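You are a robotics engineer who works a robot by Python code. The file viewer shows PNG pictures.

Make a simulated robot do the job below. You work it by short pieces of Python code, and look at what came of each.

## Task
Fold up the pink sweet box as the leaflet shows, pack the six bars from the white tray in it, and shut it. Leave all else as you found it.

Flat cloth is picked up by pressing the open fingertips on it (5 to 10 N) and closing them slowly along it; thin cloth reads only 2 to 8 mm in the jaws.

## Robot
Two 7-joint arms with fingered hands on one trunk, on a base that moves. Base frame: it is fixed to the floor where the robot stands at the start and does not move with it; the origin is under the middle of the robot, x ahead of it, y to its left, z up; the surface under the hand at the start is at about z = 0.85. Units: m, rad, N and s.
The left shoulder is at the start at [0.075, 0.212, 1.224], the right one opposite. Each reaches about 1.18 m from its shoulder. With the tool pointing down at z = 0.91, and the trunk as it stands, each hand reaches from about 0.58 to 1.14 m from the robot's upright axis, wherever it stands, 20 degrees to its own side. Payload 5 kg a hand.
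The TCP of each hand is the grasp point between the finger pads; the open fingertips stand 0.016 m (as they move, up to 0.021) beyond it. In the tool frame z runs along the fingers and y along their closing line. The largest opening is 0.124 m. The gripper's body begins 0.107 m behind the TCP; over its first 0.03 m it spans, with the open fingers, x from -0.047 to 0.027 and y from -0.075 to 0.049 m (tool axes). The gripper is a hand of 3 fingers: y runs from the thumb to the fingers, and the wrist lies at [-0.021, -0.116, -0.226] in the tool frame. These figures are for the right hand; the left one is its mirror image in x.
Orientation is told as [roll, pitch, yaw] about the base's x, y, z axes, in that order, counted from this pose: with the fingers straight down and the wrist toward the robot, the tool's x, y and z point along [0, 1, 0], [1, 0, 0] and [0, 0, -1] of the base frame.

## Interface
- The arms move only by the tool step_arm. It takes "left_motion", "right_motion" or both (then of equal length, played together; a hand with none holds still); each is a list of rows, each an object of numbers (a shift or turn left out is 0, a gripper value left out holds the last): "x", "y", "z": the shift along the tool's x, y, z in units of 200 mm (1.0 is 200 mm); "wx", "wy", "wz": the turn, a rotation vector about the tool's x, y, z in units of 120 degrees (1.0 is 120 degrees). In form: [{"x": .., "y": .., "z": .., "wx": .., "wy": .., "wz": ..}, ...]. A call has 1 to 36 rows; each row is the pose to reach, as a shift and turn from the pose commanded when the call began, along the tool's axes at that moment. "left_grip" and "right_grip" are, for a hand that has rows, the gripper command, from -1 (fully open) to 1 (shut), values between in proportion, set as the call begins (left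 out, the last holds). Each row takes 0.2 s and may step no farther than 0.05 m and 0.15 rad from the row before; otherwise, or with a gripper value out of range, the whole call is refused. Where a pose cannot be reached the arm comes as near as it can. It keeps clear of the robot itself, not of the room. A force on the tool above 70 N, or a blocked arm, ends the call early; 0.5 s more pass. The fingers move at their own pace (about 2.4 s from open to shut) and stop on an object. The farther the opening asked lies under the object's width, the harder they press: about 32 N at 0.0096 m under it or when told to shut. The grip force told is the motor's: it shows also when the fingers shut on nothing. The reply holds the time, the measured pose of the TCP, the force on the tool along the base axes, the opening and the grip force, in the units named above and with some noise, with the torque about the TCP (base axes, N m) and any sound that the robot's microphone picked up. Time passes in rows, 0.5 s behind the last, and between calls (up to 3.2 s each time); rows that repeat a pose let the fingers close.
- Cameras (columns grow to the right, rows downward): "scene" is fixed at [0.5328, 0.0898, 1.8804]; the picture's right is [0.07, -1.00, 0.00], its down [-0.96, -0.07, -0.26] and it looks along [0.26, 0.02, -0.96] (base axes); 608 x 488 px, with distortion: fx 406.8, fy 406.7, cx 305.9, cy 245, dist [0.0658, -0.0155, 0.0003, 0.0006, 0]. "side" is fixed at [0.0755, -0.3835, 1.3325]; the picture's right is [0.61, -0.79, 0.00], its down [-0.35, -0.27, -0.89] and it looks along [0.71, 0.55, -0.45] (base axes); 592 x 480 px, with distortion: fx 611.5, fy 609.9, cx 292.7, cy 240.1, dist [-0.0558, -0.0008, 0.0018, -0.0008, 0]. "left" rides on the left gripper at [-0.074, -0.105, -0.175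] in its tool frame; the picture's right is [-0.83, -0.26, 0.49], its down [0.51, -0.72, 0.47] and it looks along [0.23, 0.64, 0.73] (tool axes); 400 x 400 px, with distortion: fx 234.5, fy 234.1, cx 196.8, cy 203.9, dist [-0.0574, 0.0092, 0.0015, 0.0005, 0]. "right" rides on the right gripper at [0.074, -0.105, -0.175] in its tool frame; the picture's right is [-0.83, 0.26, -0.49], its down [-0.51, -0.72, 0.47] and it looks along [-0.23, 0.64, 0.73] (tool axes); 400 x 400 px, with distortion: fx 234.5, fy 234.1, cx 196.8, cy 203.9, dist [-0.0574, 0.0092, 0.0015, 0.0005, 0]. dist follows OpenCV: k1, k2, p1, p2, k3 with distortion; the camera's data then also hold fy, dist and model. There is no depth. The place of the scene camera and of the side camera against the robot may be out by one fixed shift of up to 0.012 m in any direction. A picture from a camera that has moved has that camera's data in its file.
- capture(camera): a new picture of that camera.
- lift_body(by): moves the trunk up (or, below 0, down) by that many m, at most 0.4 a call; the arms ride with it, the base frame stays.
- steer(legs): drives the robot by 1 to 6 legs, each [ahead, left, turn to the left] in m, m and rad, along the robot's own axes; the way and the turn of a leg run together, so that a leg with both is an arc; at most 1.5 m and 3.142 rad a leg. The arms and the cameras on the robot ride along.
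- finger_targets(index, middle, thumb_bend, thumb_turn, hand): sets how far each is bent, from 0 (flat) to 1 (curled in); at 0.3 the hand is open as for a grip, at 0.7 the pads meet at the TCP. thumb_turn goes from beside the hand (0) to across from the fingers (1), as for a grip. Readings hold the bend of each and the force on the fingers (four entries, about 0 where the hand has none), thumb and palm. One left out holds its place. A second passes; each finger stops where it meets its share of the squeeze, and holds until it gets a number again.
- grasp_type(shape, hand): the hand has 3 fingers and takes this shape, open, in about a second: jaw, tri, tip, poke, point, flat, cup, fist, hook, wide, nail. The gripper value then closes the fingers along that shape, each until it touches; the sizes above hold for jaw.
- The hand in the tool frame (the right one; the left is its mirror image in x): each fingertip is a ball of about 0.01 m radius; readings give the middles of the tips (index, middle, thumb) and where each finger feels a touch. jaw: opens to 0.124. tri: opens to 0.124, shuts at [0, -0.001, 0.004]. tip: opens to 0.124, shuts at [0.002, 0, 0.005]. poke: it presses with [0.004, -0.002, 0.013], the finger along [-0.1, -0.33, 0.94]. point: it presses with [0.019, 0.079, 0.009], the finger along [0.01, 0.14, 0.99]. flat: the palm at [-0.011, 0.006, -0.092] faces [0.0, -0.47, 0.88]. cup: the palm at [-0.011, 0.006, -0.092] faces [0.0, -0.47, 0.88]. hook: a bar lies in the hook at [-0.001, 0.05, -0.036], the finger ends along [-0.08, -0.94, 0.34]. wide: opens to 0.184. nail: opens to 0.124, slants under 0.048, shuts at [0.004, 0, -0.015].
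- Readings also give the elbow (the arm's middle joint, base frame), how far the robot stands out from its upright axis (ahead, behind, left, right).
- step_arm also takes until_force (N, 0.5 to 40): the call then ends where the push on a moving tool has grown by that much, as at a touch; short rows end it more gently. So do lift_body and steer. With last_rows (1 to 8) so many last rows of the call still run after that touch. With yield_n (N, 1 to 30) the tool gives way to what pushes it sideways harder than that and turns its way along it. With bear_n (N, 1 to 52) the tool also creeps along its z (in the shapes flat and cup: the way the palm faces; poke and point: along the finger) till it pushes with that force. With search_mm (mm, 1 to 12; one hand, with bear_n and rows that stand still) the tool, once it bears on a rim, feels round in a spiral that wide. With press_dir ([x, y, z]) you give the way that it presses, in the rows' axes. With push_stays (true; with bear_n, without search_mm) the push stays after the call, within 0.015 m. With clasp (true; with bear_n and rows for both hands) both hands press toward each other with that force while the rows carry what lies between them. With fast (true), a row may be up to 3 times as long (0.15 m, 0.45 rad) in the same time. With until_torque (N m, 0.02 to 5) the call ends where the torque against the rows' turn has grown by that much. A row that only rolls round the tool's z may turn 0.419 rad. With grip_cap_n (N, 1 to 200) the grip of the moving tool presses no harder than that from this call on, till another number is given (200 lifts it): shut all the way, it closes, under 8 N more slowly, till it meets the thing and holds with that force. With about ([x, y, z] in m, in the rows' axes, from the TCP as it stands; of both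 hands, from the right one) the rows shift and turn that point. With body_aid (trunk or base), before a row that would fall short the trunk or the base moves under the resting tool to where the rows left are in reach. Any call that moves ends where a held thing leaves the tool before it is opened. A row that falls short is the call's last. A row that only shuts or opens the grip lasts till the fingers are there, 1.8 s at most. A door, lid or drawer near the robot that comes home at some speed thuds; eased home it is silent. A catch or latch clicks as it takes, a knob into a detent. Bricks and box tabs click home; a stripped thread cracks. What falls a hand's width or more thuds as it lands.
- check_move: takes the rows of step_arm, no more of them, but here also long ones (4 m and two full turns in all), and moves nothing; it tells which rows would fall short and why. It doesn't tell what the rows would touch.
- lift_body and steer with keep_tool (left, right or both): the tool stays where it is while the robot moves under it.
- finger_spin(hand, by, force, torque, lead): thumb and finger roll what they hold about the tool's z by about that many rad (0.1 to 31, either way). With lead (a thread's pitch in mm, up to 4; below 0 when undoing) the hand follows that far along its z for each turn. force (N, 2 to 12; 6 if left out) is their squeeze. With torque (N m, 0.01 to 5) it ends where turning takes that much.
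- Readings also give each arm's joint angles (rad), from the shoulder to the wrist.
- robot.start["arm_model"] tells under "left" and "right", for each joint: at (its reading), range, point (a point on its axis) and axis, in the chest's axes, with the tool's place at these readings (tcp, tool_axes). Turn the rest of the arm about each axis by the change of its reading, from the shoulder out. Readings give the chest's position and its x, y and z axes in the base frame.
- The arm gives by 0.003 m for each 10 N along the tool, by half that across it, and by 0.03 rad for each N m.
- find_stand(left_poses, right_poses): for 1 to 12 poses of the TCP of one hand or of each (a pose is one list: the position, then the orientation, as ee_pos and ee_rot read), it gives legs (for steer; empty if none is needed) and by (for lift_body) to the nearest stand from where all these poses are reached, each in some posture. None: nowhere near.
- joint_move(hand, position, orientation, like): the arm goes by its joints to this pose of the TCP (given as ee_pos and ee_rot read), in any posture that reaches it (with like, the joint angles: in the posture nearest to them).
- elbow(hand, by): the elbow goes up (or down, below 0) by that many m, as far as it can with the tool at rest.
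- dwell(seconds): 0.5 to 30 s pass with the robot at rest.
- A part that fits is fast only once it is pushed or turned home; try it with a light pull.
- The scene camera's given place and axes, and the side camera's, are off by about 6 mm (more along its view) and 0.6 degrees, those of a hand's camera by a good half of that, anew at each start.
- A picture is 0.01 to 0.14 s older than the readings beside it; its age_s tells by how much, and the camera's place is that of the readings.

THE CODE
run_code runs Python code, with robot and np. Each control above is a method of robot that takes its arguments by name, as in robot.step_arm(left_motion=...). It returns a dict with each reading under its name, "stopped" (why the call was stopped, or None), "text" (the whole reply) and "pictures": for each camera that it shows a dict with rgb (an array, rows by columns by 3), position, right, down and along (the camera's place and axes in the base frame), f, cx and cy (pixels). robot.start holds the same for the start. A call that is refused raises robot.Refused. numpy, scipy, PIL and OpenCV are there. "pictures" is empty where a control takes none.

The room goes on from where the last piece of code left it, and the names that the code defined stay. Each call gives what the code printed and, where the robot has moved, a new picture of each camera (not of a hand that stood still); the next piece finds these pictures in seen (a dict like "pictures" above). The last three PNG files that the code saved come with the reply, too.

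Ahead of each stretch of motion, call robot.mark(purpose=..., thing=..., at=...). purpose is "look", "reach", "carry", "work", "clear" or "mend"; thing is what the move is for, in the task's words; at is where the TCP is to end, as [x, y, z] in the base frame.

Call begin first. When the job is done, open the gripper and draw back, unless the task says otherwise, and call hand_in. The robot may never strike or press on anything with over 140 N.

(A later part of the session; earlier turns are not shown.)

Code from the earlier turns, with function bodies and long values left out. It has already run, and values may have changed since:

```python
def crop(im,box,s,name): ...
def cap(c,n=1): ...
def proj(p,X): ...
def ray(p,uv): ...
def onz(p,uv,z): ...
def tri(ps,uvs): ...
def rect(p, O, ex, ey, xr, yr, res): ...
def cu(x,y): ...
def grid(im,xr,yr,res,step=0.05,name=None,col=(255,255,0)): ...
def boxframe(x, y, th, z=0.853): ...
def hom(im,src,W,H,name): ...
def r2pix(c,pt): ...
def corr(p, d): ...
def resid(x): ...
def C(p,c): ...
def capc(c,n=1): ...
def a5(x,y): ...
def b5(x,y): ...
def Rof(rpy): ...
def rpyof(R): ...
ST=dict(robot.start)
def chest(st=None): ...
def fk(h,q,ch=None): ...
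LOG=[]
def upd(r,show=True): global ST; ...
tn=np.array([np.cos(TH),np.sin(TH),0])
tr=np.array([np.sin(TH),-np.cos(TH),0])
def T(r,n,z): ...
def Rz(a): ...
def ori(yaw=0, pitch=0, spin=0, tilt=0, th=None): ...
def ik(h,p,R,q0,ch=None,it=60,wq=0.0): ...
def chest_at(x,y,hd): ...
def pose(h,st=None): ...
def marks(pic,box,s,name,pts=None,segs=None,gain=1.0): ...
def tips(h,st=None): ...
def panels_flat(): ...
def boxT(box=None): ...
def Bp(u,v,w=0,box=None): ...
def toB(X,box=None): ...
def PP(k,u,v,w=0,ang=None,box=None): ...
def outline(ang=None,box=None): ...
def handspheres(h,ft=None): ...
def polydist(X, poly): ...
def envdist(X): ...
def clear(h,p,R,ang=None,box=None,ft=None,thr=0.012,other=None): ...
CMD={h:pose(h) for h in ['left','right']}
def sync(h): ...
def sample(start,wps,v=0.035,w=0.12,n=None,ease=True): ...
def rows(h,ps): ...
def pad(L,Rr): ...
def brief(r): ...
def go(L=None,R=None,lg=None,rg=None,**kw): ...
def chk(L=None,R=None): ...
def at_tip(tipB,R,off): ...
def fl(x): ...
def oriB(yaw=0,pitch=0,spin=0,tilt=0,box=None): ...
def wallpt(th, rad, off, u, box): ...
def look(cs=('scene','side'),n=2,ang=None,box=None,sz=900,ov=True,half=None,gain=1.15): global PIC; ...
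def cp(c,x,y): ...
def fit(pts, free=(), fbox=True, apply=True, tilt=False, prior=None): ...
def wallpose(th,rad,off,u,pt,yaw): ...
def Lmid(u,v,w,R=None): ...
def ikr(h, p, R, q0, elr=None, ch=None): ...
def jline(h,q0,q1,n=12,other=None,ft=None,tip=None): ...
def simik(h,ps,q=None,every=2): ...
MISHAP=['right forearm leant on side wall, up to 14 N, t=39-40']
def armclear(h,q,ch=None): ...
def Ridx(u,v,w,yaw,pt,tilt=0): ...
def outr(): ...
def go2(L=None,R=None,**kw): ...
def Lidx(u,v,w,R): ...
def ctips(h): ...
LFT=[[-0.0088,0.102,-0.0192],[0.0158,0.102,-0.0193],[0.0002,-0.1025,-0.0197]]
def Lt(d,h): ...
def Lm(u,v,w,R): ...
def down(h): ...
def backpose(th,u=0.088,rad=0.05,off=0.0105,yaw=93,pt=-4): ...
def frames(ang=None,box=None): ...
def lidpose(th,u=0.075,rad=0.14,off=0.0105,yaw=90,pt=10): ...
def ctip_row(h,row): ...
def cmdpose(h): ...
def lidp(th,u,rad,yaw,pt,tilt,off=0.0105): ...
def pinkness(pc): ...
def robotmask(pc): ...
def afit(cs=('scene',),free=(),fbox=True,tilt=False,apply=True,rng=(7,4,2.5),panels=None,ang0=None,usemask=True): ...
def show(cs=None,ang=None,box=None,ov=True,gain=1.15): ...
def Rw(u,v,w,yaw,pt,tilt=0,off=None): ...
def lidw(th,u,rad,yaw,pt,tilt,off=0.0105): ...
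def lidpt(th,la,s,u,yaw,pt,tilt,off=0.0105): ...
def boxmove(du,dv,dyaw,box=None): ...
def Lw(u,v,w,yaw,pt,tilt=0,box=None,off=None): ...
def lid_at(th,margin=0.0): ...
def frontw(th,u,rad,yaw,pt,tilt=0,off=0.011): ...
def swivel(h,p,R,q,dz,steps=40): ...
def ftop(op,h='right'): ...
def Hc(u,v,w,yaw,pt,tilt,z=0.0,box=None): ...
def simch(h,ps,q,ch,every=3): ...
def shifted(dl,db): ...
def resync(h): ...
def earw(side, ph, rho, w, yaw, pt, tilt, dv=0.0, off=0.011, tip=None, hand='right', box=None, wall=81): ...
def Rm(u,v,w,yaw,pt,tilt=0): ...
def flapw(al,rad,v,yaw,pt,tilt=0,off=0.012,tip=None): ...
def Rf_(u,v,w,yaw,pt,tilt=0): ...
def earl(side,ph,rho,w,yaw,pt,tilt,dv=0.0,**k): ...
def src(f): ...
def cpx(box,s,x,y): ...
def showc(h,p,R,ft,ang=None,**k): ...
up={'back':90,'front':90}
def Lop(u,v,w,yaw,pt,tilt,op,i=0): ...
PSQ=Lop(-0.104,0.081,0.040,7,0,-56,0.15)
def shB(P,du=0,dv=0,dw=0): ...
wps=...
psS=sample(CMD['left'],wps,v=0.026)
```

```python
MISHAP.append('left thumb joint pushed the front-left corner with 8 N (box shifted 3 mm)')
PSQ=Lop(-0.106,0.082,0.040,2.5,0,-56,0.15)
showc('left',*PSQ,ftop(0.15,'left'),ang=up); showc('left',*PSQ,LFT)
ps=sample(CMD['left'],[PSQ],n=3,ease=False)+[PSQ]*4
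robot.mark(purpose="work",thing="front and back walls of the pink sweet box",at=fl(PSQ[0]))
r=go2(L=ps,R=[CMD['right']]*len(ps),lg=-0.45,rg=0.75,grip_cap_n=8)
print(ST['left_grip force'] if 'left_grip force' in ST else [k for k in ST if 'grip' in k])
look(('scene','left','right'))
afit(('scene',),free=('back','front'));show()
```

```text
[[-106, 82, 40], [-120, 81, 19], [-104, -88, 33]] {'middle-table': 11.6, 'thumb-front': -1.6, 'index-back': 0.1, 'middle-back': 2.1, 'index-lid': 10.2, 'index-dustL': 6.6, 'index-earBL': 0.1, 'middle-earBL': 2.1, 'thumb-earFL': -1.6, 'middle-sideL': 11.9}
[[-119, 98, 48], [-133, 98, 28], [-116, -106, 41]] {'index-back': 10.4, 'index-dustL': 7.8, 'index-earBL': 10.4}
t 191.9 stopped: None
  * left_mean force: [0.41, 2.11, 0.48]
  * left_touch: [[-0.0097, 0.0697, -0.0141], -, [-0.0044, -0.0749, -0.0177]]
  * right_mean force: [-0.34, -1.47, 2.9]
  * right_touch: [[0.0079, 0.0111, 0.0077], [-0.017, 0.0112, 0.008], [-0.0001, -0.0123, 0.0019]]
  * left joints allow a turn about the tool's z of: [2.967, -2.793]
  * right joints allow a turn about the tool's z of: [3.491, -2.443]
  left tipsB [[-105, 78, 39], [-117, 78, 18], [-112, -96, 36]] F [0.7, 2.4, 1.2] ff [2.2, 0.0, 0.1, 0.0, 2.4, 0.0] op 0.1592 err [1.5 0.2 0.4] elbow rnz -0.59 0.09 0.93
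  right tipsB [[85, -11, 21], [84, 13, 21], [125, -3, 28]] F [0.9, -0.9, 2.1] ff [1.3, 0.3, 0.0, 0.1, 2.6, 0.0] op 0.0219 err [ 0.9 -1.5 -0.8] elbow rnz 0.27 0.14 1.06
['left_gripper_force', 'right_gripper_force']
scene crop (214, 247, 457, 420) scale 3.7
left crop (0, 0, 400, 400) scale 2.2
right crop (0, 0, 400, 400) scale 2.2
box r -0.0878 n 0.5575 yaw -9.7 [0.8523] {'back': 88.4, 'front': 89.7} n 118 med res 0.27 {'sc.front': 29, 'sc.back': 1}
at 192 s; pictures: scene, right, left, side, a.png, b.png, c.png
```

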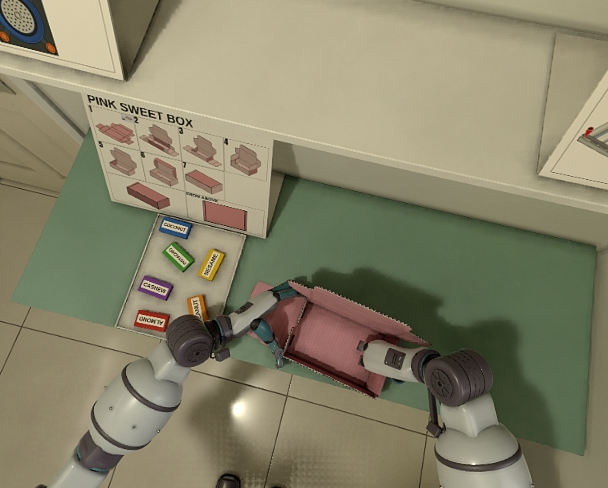

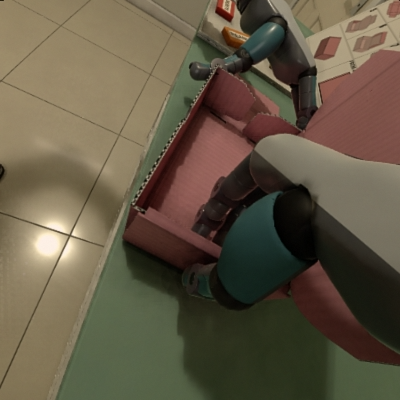

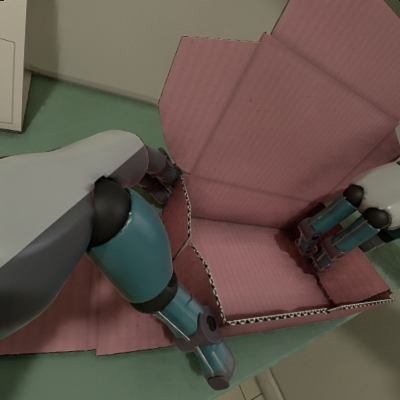

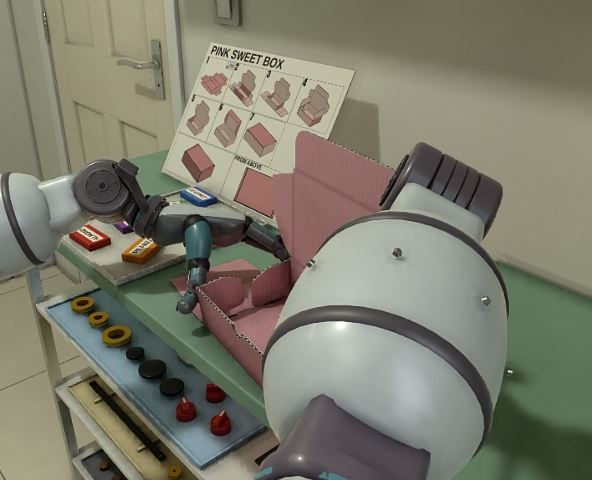

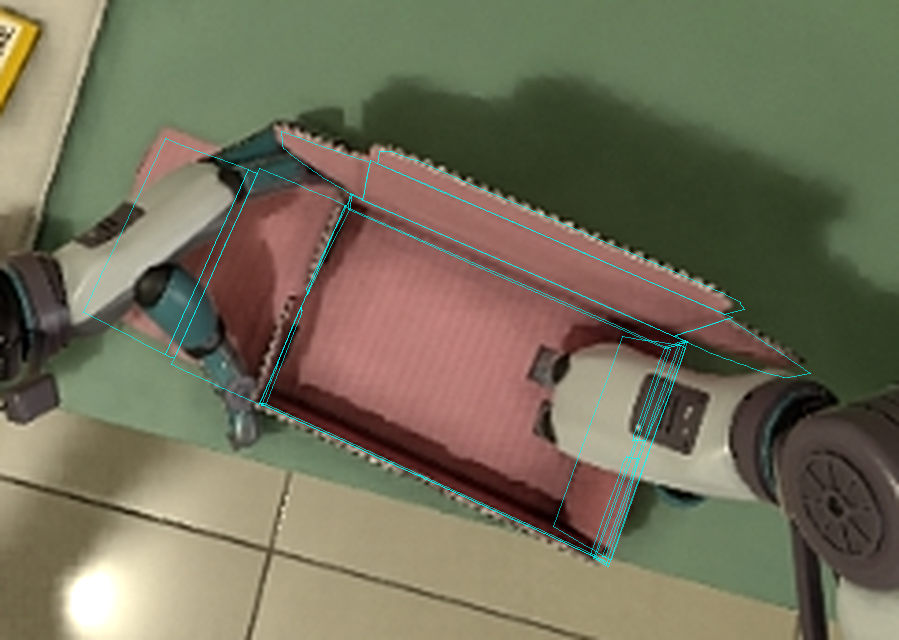

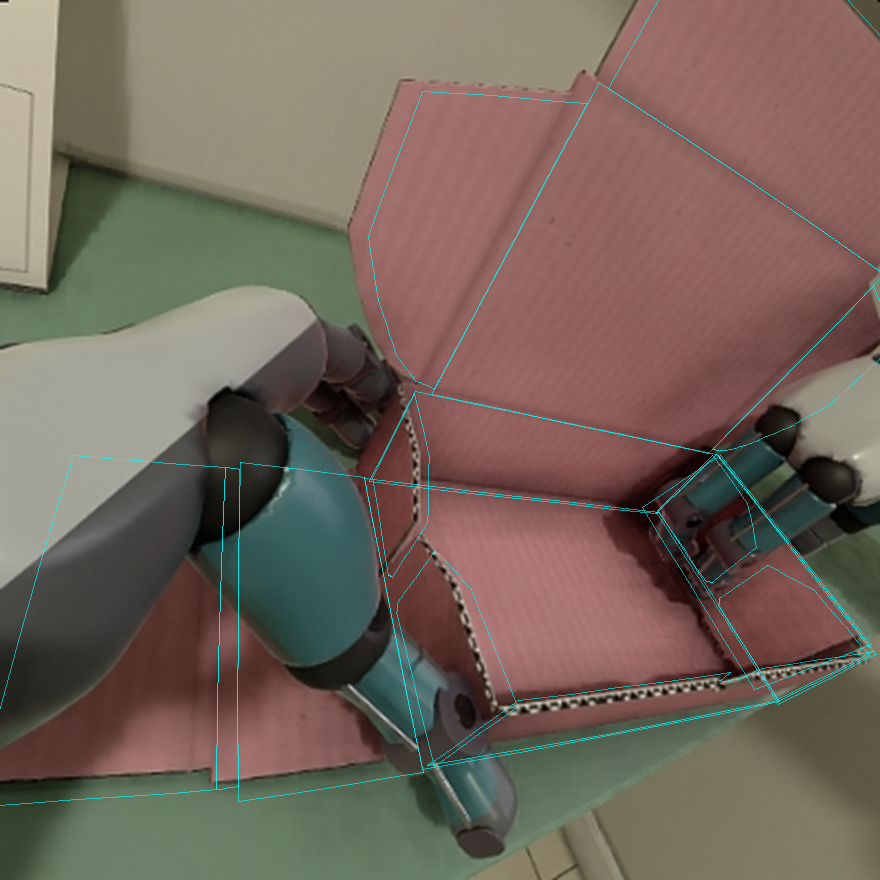

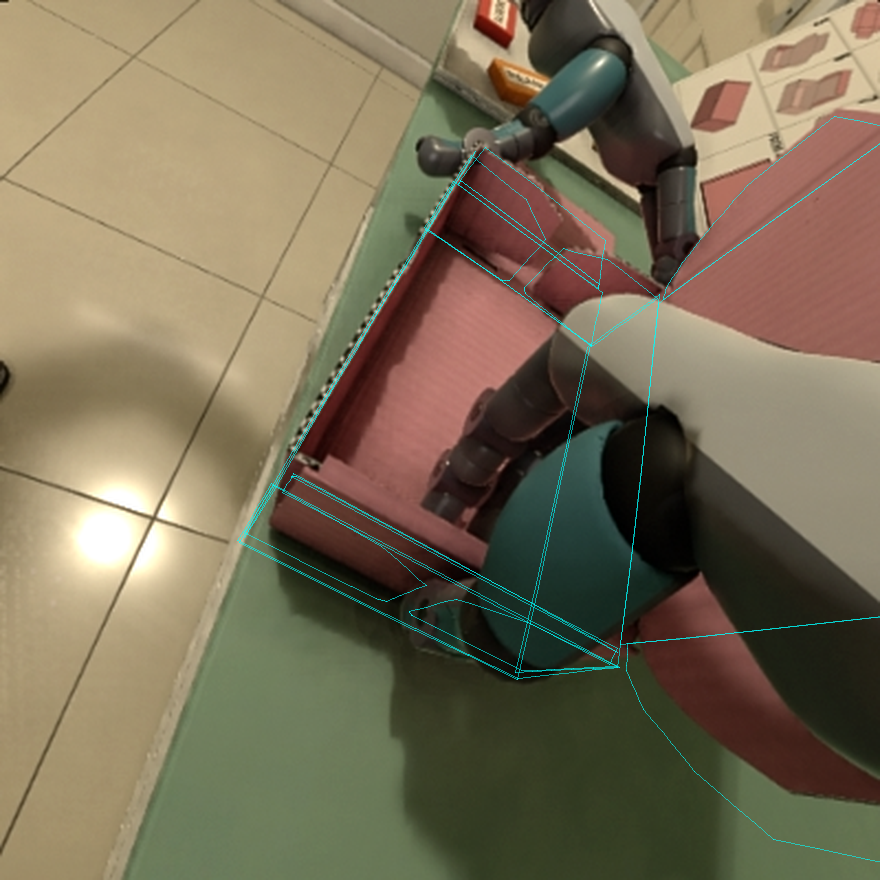

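```python
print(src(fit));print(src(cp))
print(ST['left_gripper_force'],ST['right_gripper_force'])
show(ov=False,gain=1.4)
```

```text
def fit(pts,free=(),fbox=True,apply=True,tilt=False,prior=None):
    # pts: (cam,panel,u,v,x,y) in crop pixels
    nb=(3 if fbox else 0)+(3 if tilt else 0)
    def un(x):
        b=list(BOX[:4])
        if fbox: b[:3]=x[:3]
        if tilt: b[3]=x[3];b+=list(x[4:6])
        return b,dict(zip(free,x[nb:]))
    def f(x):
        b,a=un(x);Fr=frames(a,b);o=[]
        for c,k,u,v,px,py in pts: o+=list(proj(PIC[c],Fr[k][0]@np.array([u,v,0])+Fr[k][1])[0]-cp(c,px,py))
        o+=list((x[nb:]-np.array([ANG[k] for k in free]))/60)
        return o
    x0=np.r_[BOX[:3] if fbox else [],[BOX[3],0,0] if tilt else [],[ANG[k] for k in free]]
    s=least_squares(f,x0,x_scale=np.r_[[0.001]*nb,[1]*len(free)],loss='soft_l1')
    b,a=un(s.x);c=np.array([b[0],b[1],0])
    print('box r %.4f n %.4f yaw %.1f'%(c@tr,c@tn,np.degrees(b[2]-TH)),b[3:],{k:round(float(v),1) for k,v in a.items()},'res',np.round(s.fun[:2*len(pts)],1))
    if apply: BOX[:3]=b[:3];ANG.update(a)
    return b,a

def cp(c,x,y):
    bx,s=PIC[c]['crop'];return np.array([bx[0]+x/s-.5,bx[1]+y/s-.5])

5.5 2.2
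at 192 s; pictures: a.png, b.png, c.png
```

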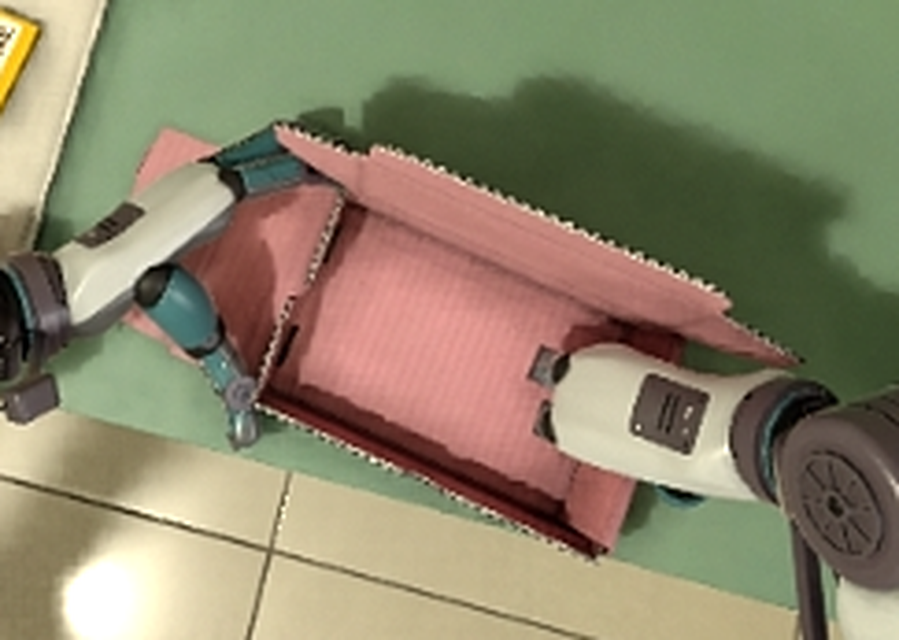

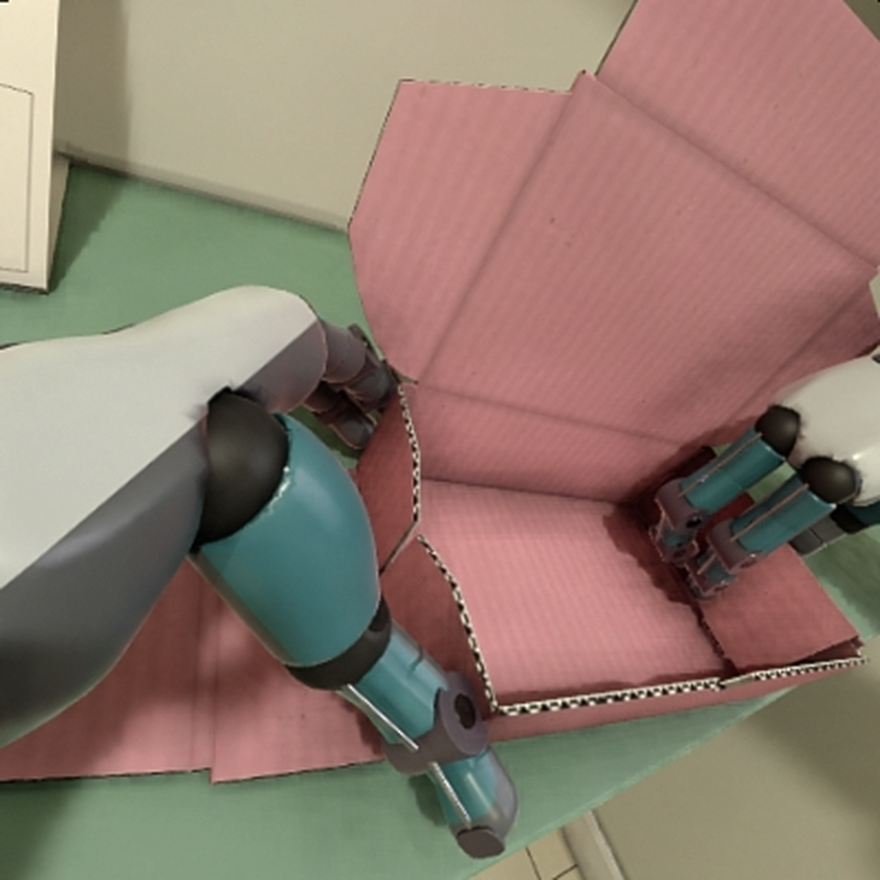

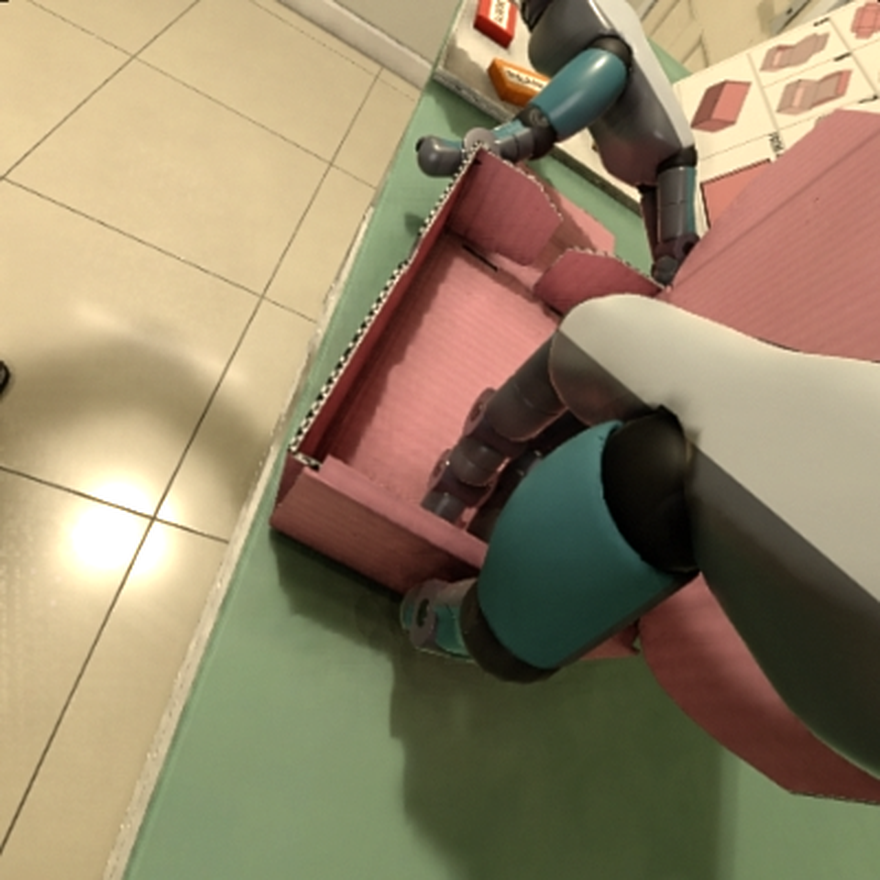

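```python
pts=[('left','front',-0.114,-0.133,496,712),('left','back',-0.114,0.1325,402,383),('left','sideL',-0.1805,-0.0707,213,782),('left','lid',-0.1053,0.2683,583,72),('left','dustL',-0.1596,0.2425,402,81),('left','front',0.114,-0.133,862,657),
('scene','innerL',-0.248,0.0633,166,128),('scene','front',-0.114,-0.133,258,402),('scene','front',0.114,-0.133,596,559),('scene','back',-0.114,0.1325,343,194),('scene','dustL',-0.1596,0.2425,278,124),
('right','front',0.114,-0.133,293,449),('right','base',0.117,-0.0697,273,523),('right','front',-0.114,-0.133,477,146)]
fit(pts,free=('front','back','lid'));show()
```

```text
box r -0.0943 n 0.5650 yaw -9.8 [0.8523] {'front': 82.6, 'back': 91.9, 'lid': -2.3} res [ 0.3 -1.7 -1.3  0.8 -0.6 -0.4 -0.1 -0.1 -0.9 -0.4  3.  -0.3 -1.6 -0.6 -2.7 -0.5 -0.   0.5 -0.5 -2.1 -2.2  0.6 -4.6  6.8 -4.8  4.5 -0.1 -0.5]
at 192 s; pictures: a.png, b.png, c.png
```

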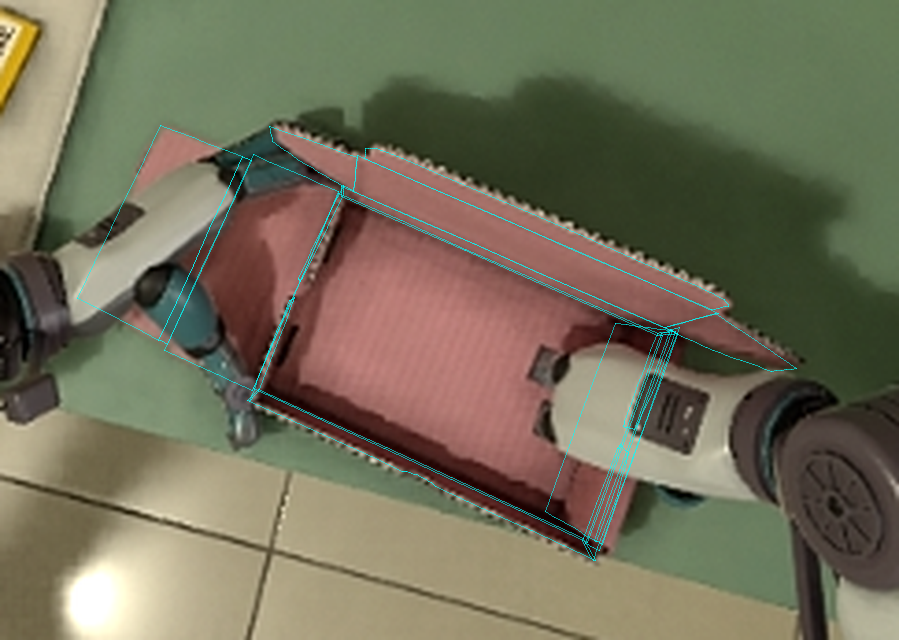

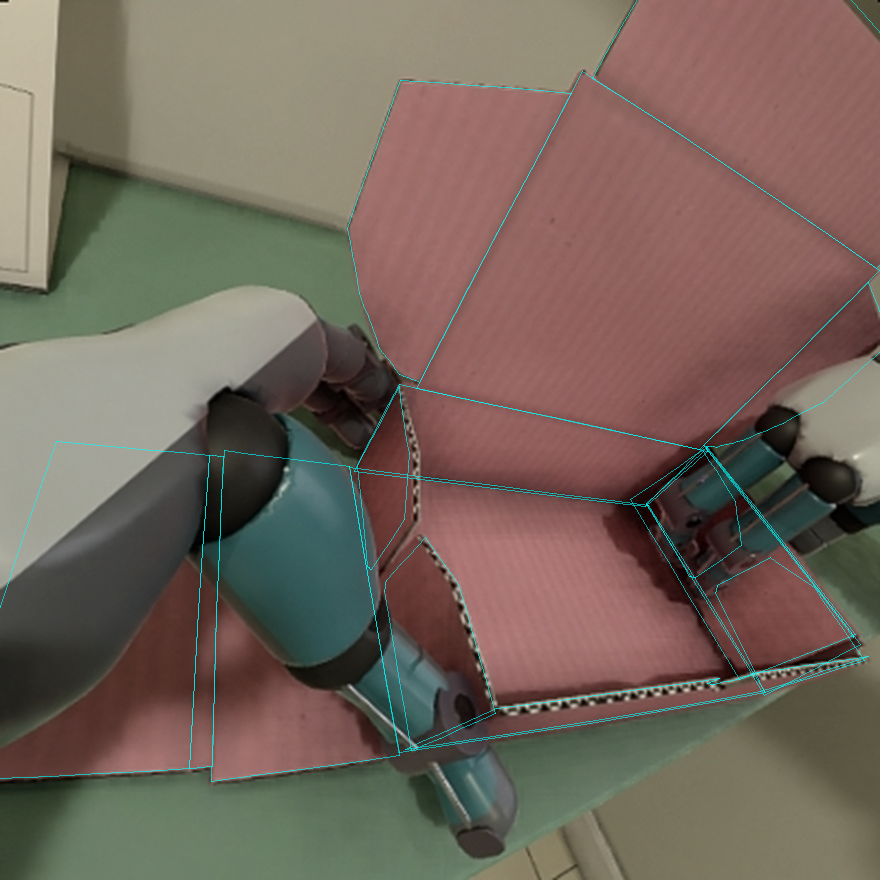

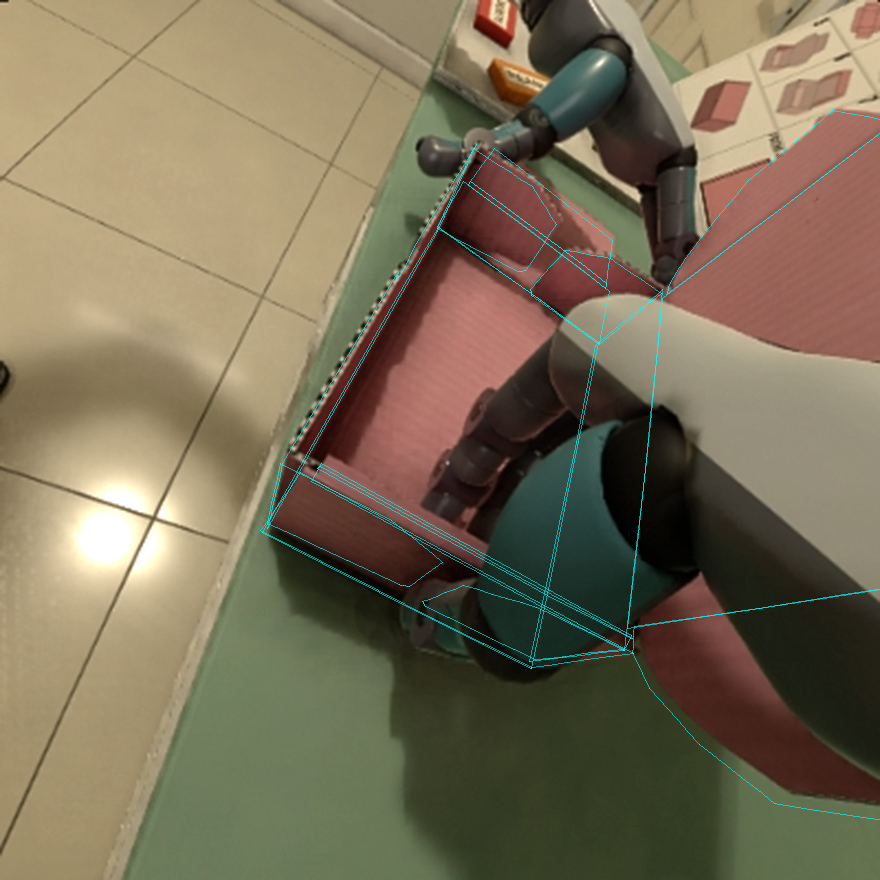

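```python
print({k:v for k,v in ST.items() if k.startswith('left_') and k not in('left_joint angles',)})
print(LOG[-2]['left_finger bends'] if 'left_finger bends' in LOG[-2] else None)
```

```text
{'left_ee_pos': [0.6046, 0.098, 0.8828], 'left_ee_rot': [-0.981, -0.002, -0.297], 'left_force': [0.7, 2.4, 1.2], 'left_wrist_torque': [-0.05, -0.01, -0.01], 'left_opening': 0.1592, 'left_gripper_force': 5.5, 'left_shape': 'wide', 'left_bend': [0.28, 0.27, 0.0, 1.0], 'left_finger forces': [2.2, 0.0, 0.1, 0.0, 2.4, 0.0], 'left_fingertips': [[-0.0083, 0.0792, -0.0018], [0.0159, 0.0803, -0.0006], [0.0016, -0.0944, -0.013]], 'left_elbow': [0.1862, 0.5654, 0.9313], 'left_touch': [[-0.0097, 0.0697, -0.0141], None, [-0.0044, -0.0749, -0.0177]], 'left_still pressing with': 32, 'left_mean force': [0.41, 2.11, 0.48]}
None
at 192 s; pictures: none, as the robot has not moved
```

```python
r=robot.finger_targets(thumb_bend=0.12,hand='left');upd(r,False);brief(r)
print(ST['left_bend'],ST['left_fingertips'],ST['left_gripper_force'])
look(('scene','left','right'))
```

```text
t 193.9 stopped: None
  * left_mean force: [0.33, 1.09, 0.89]
  * left_touch: [[-0.0131, 0.0688, -0.016], -, [0.0215, -0.0706, -0.0002]]
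  * right_mean force: [-0.08, -0.57, 1.76]
  * right_touch: [[0.0075, 0.0125, 0.0092], [-0.0152, 0.0122, 0.008], [-0.0003, -0.0137, 0.0021]]
  left tipsB [[-100, 79, 38], [-113, 78, 18], [-116, -80, 13]] F [0.8, 1.2, 1.3] ff [2.1, 0.0, 0.0, 0.0, 2.8, 0.1] op 0.1454 err [1.  0.5 0.7] elbow rnz -0.59 0.09 0.93
  right tipsB [[88, -13, 20], [88, 12, 21], [130, -4, 27]] F [-0.4, -0.4, 2.5] ff [0.5, 0.5, 0.0, 0.0, 1.6, 0.0] op 0.0216 err [ 0.8 -1.2 -1.1] elbow rnz 0.26 0.14 1.06
[0.27, 0.27, 0.11, 1.0] [[-0.0081, 0.0805, -0.0013], [0.0159, 0.0803, -0.0006], [0.0252, -0.0775, -0.0052]] 2.5
scene crop (212, 258, 450, 420) scale 3.8
left crop (0, 0, 400, 400) scale 2.2
right crop (0, 0, 400, 400) scale 2.2
at 194 s; pictures: scene, left, side, a.png, b.png, c.png
```

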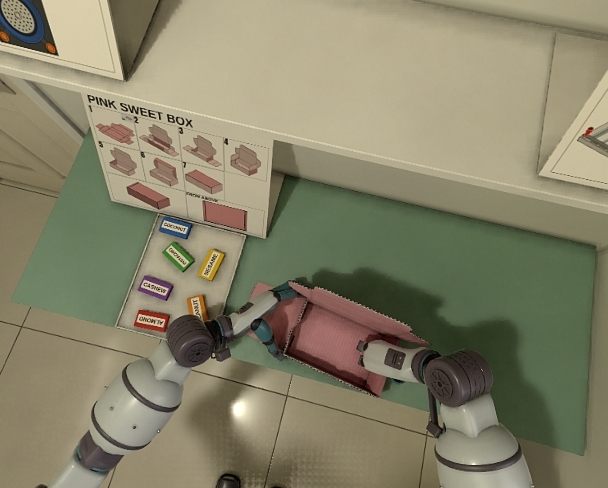

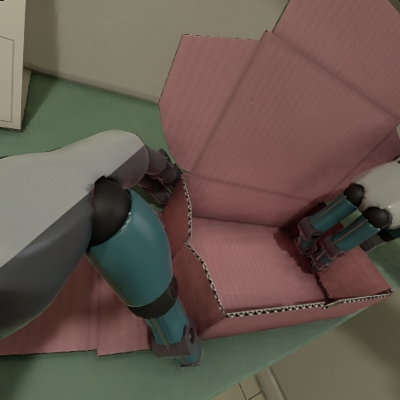

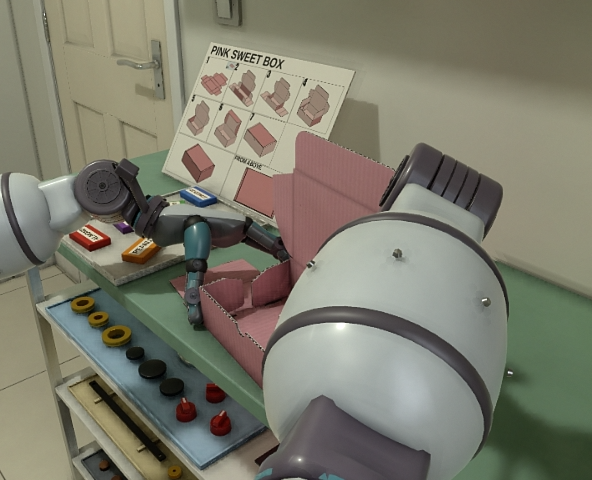

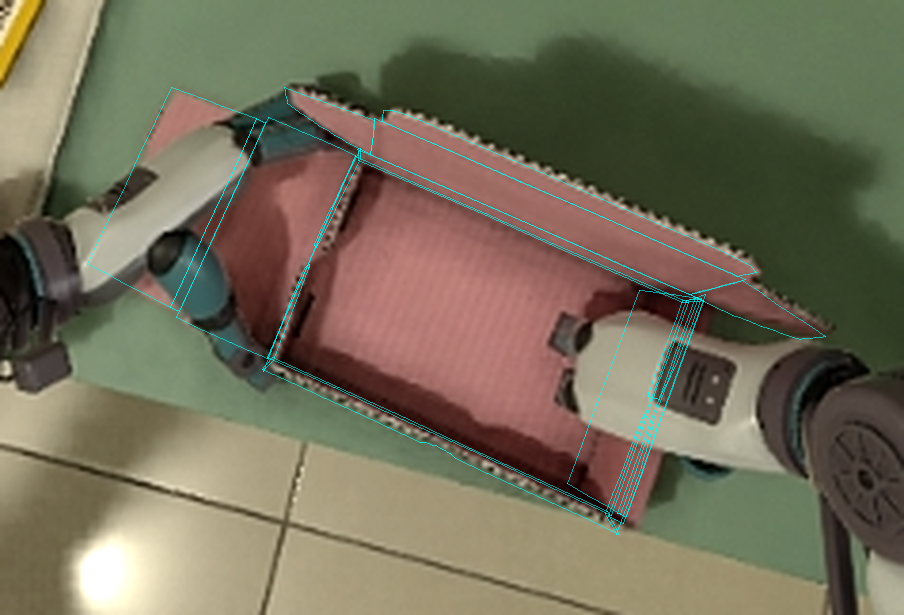

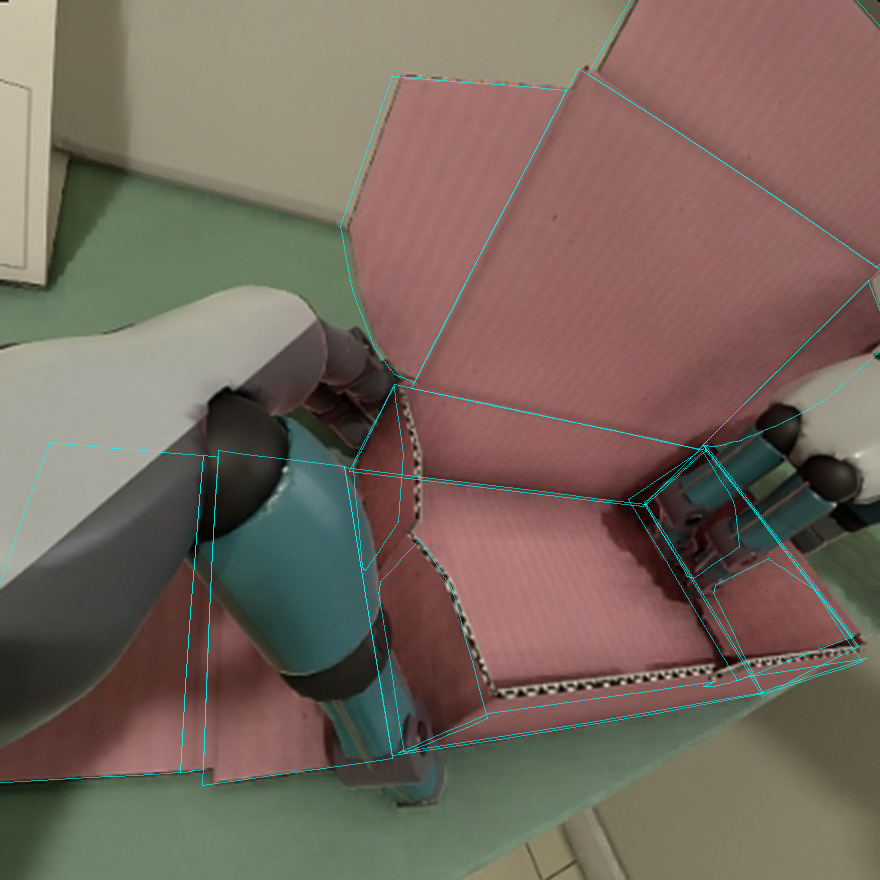

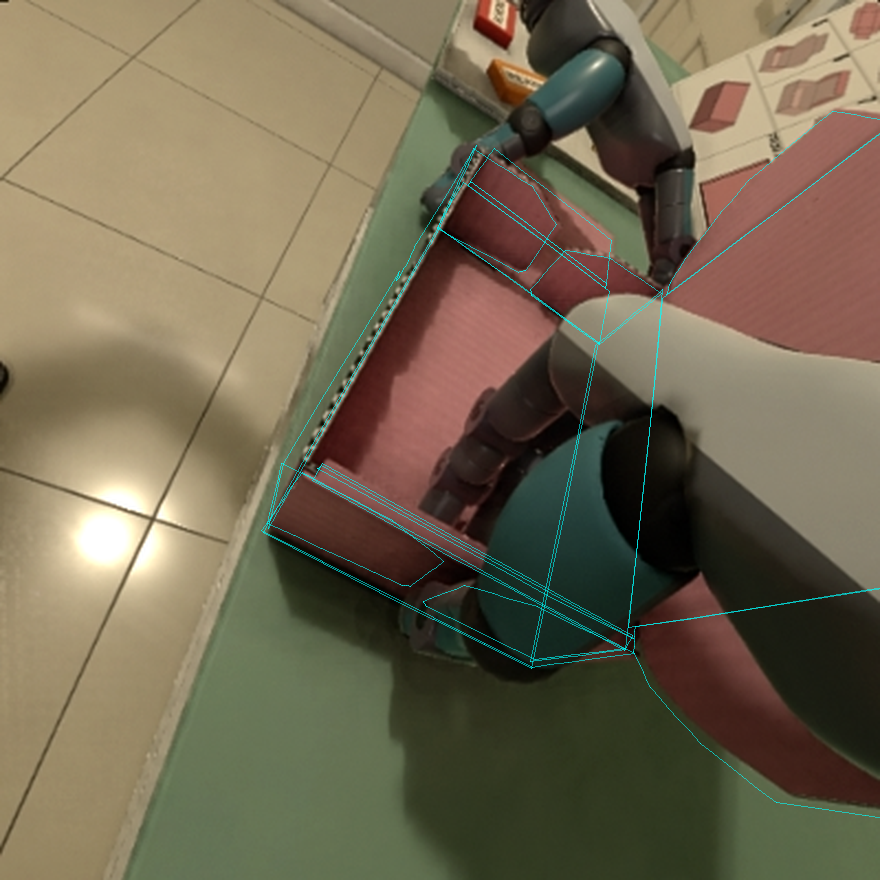

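```python
robot.mark(purpose="work",thing="right inner wall of the pink sweet box",at=fl(CMD['right'][0]))
r=go2(R=[CMD['right']]*5,rg=1.0,grip_cap_n=200)
print(ST['right_gripper_force']); print([l for l in r['text'].split('\n') if 'click' in l or 'sound' in l or 'heard' in l])
look(('scene','left','right'),ov=False,gain=1.4)
```

```text
t 195.3 stopped: None
  * left_mean force: [1.46, 5.4, 1.86]
  * left_touch: [[-0.0132, 0.0697, -0.0169], -, [0.0227, -0.0697, -0.0007]]
  * right_mean force: [-1.31, -5.92, 0.19]
  * right_touch: [[0.0086, 0.0034, 0.0031], [-0.0155, 0.0027, 0.003], [-0.0001, -0.0063, 0.0011]]
  * right joints allow a turn about the tool's z of: [3.491, -2.443]
  left tipsB [[-102, 80, 39], [-115, 78, 18], [-120, -79, 13]] F [2.4, 6.3, 1.9] ff [3.7, 0.3, 0.0, 0.1, 4.8, 0.1] op 0.1462 err [1.7 2.  1.1] elbow rnz -0.59 0.09 0.93
  right tipsB [[99, -13, 24], [98, 11, 24], [122, -4, 27]] F [-1.0, -6.8, -0.3] ff [13.3, 4.4, 0.0, 0.1, 25.5, 0.0] op 0.0131 err [ 0.5 -3.3 -1.4] elbow rnz 0.27 0.14 1.06
32.3
[]
scene crop (212, 258, 450, 420) scale 3.8
left crop (0, 0, 400, 400) scale 2.2
right crop (0, 0, 400, 400) scale 2.2
at 195 s; pictures: scene, right, side, a.png, b.png, c.png
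```

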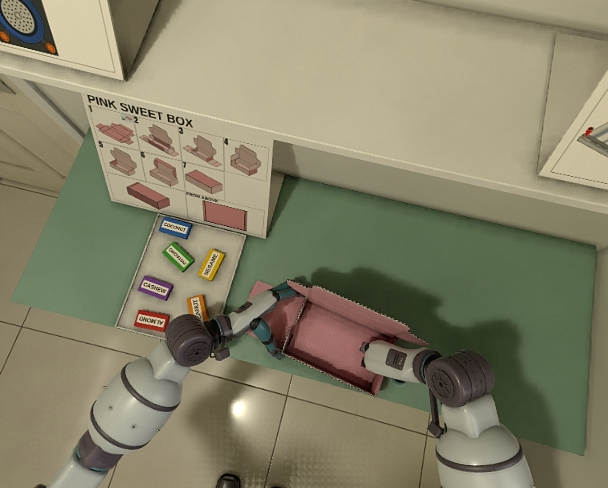

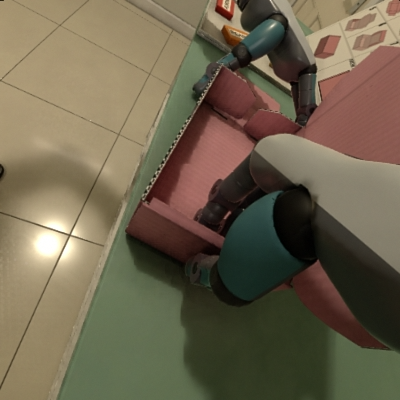

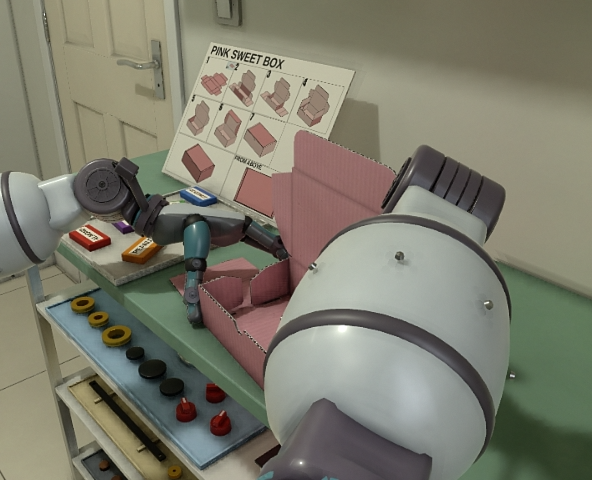

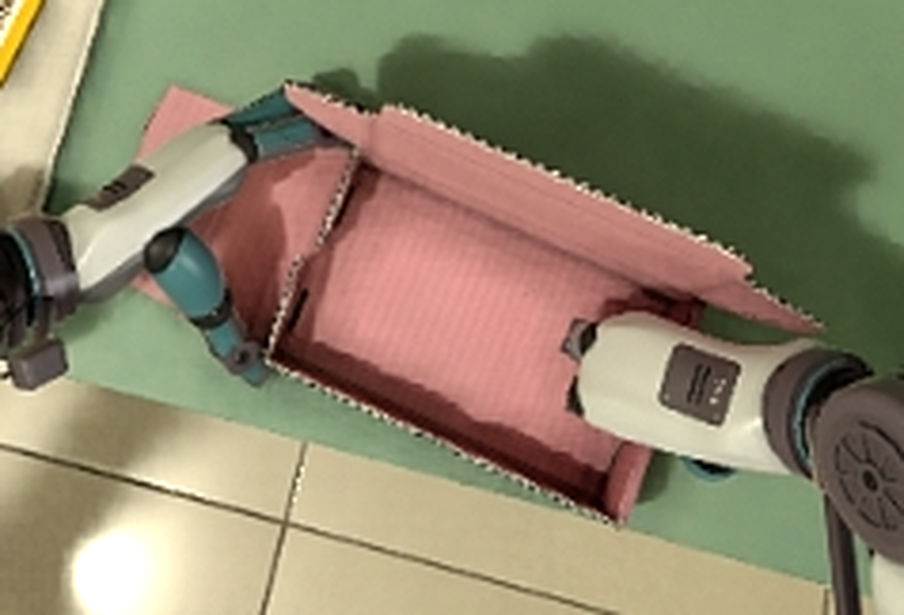

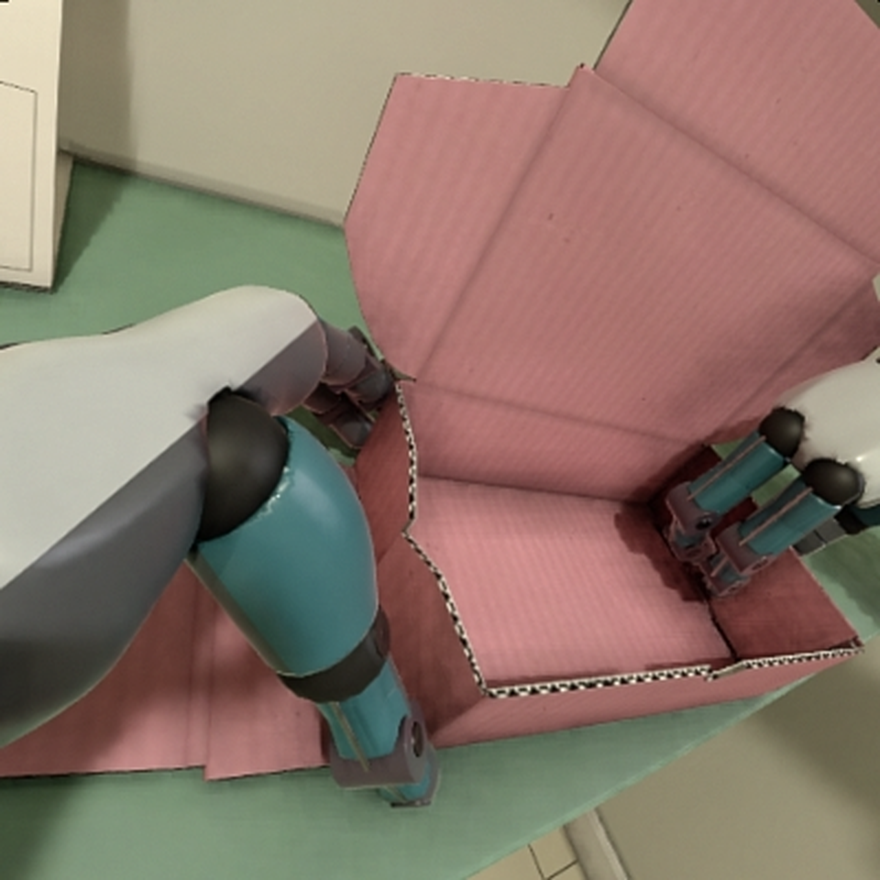

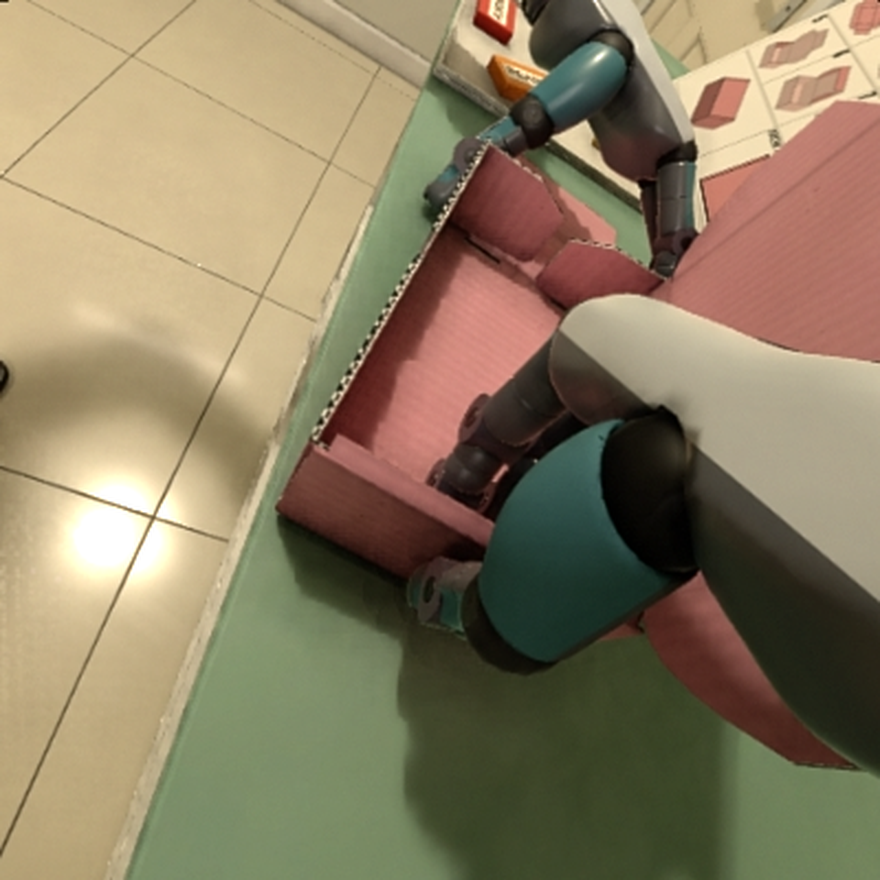

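```python
print(r['text'])
pl=capc('left',8);pr=capc('right',8);psc=capc('scene',8)
marks(pl,(280,190,400,320),7.5,'a.png',gain=2.0)
marks(pr,(110,170,240,280),7.5,'b.png',gain=1.6)
marks(psc,(345,320,415,405),10,'c.png',gain=1.6)
```

```text
clock: 195.3
left_ee_pos: [0.6048, 0.0998, 0.8835]
left_ee_rot: [-0.976, 0.006, -0.295]
left_force: [2.4, 6.3, 1.9]
left_mean force: [1.46, 5.4, 1.86]
left_wrist_torque: [0.1, 0.18, -0.07]
left_opening: 0.1462
left_gripper_force: 4.6
left_shape: fingers
left_bend: [0.27, 0.27, 0.12, 1.0]
left_finger forces: [3.7, 0.3, 0.0, 0.1, 4.8, 0.1]
left_fingertips: [[-0.0086, 0.081, -0.0016], [0.0159, 0.0803, -0.0006], [0.0271, -0.0771, -0.0065]]
left_touch: [[-0.0132, 0.0697, -0.0169], -, [0.0227, -0.0697, -0.0007]]
left_joint angles: [0.538, 0.318, -0.454, 1.63, 1.051, -0.84, 0.494]
left_elbow: [0.1875, 0.5673, 0.9332]
right_ee_pos: [0.5334, -0.0988, 0.8796]
right_ee_rot: [0.004, 0.122, 1.232]
right_force: [-1.0, -6.8, -0.3]
right_mean force: [-1.31, -5.92, 0.19]
right_wrist_torque: [0.05, -0.02, -0.04]
right_opening: 0.0131
right_gripper_force: 32.3
right_shape: wide
right_bend: [0.71, 0.7, 0.65, 1.0]
right_finger forces: [13.3, 4.4, 0.0, 0.1, 25.5, 0.0]
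right_fingertips: [[0.0087, 0.0104, 0.0019], [-0.0155, 0.0111, 0.002], [0.0, -0.0135, 0.0016]]
right_touch: [[0.0086, 0.0034, 0.0031], [-0.0155, 0.0027, 0.003], [-0.0001, -0.0063, 0.0011]]
right_joint angles: [0.777, 0.716, -0.553, 1.613, 1.297, -1.447, -0.932]
right_elbow: [0.0979, -0.2875, 1.0569]
right joints allow a turn about the tool's z of: [3.491, -2.443]
trunk travel left (down, up): [-0.539, 0.024]
robot x, y, heading: [-0.0676, 0.2583, -0.161]
stands out: [0.796, 0.26, 0.433, 0.607]
chest position: [-0.0613, 0.258, 1.3612]
chest axes: [[0.9643, -0.1569, -0.2134], [0.1606, 0.987, 0.0], [0.2106, -0.0343, 0.977]]
at 195 s; pictures: a.png, b.png, c.png
```

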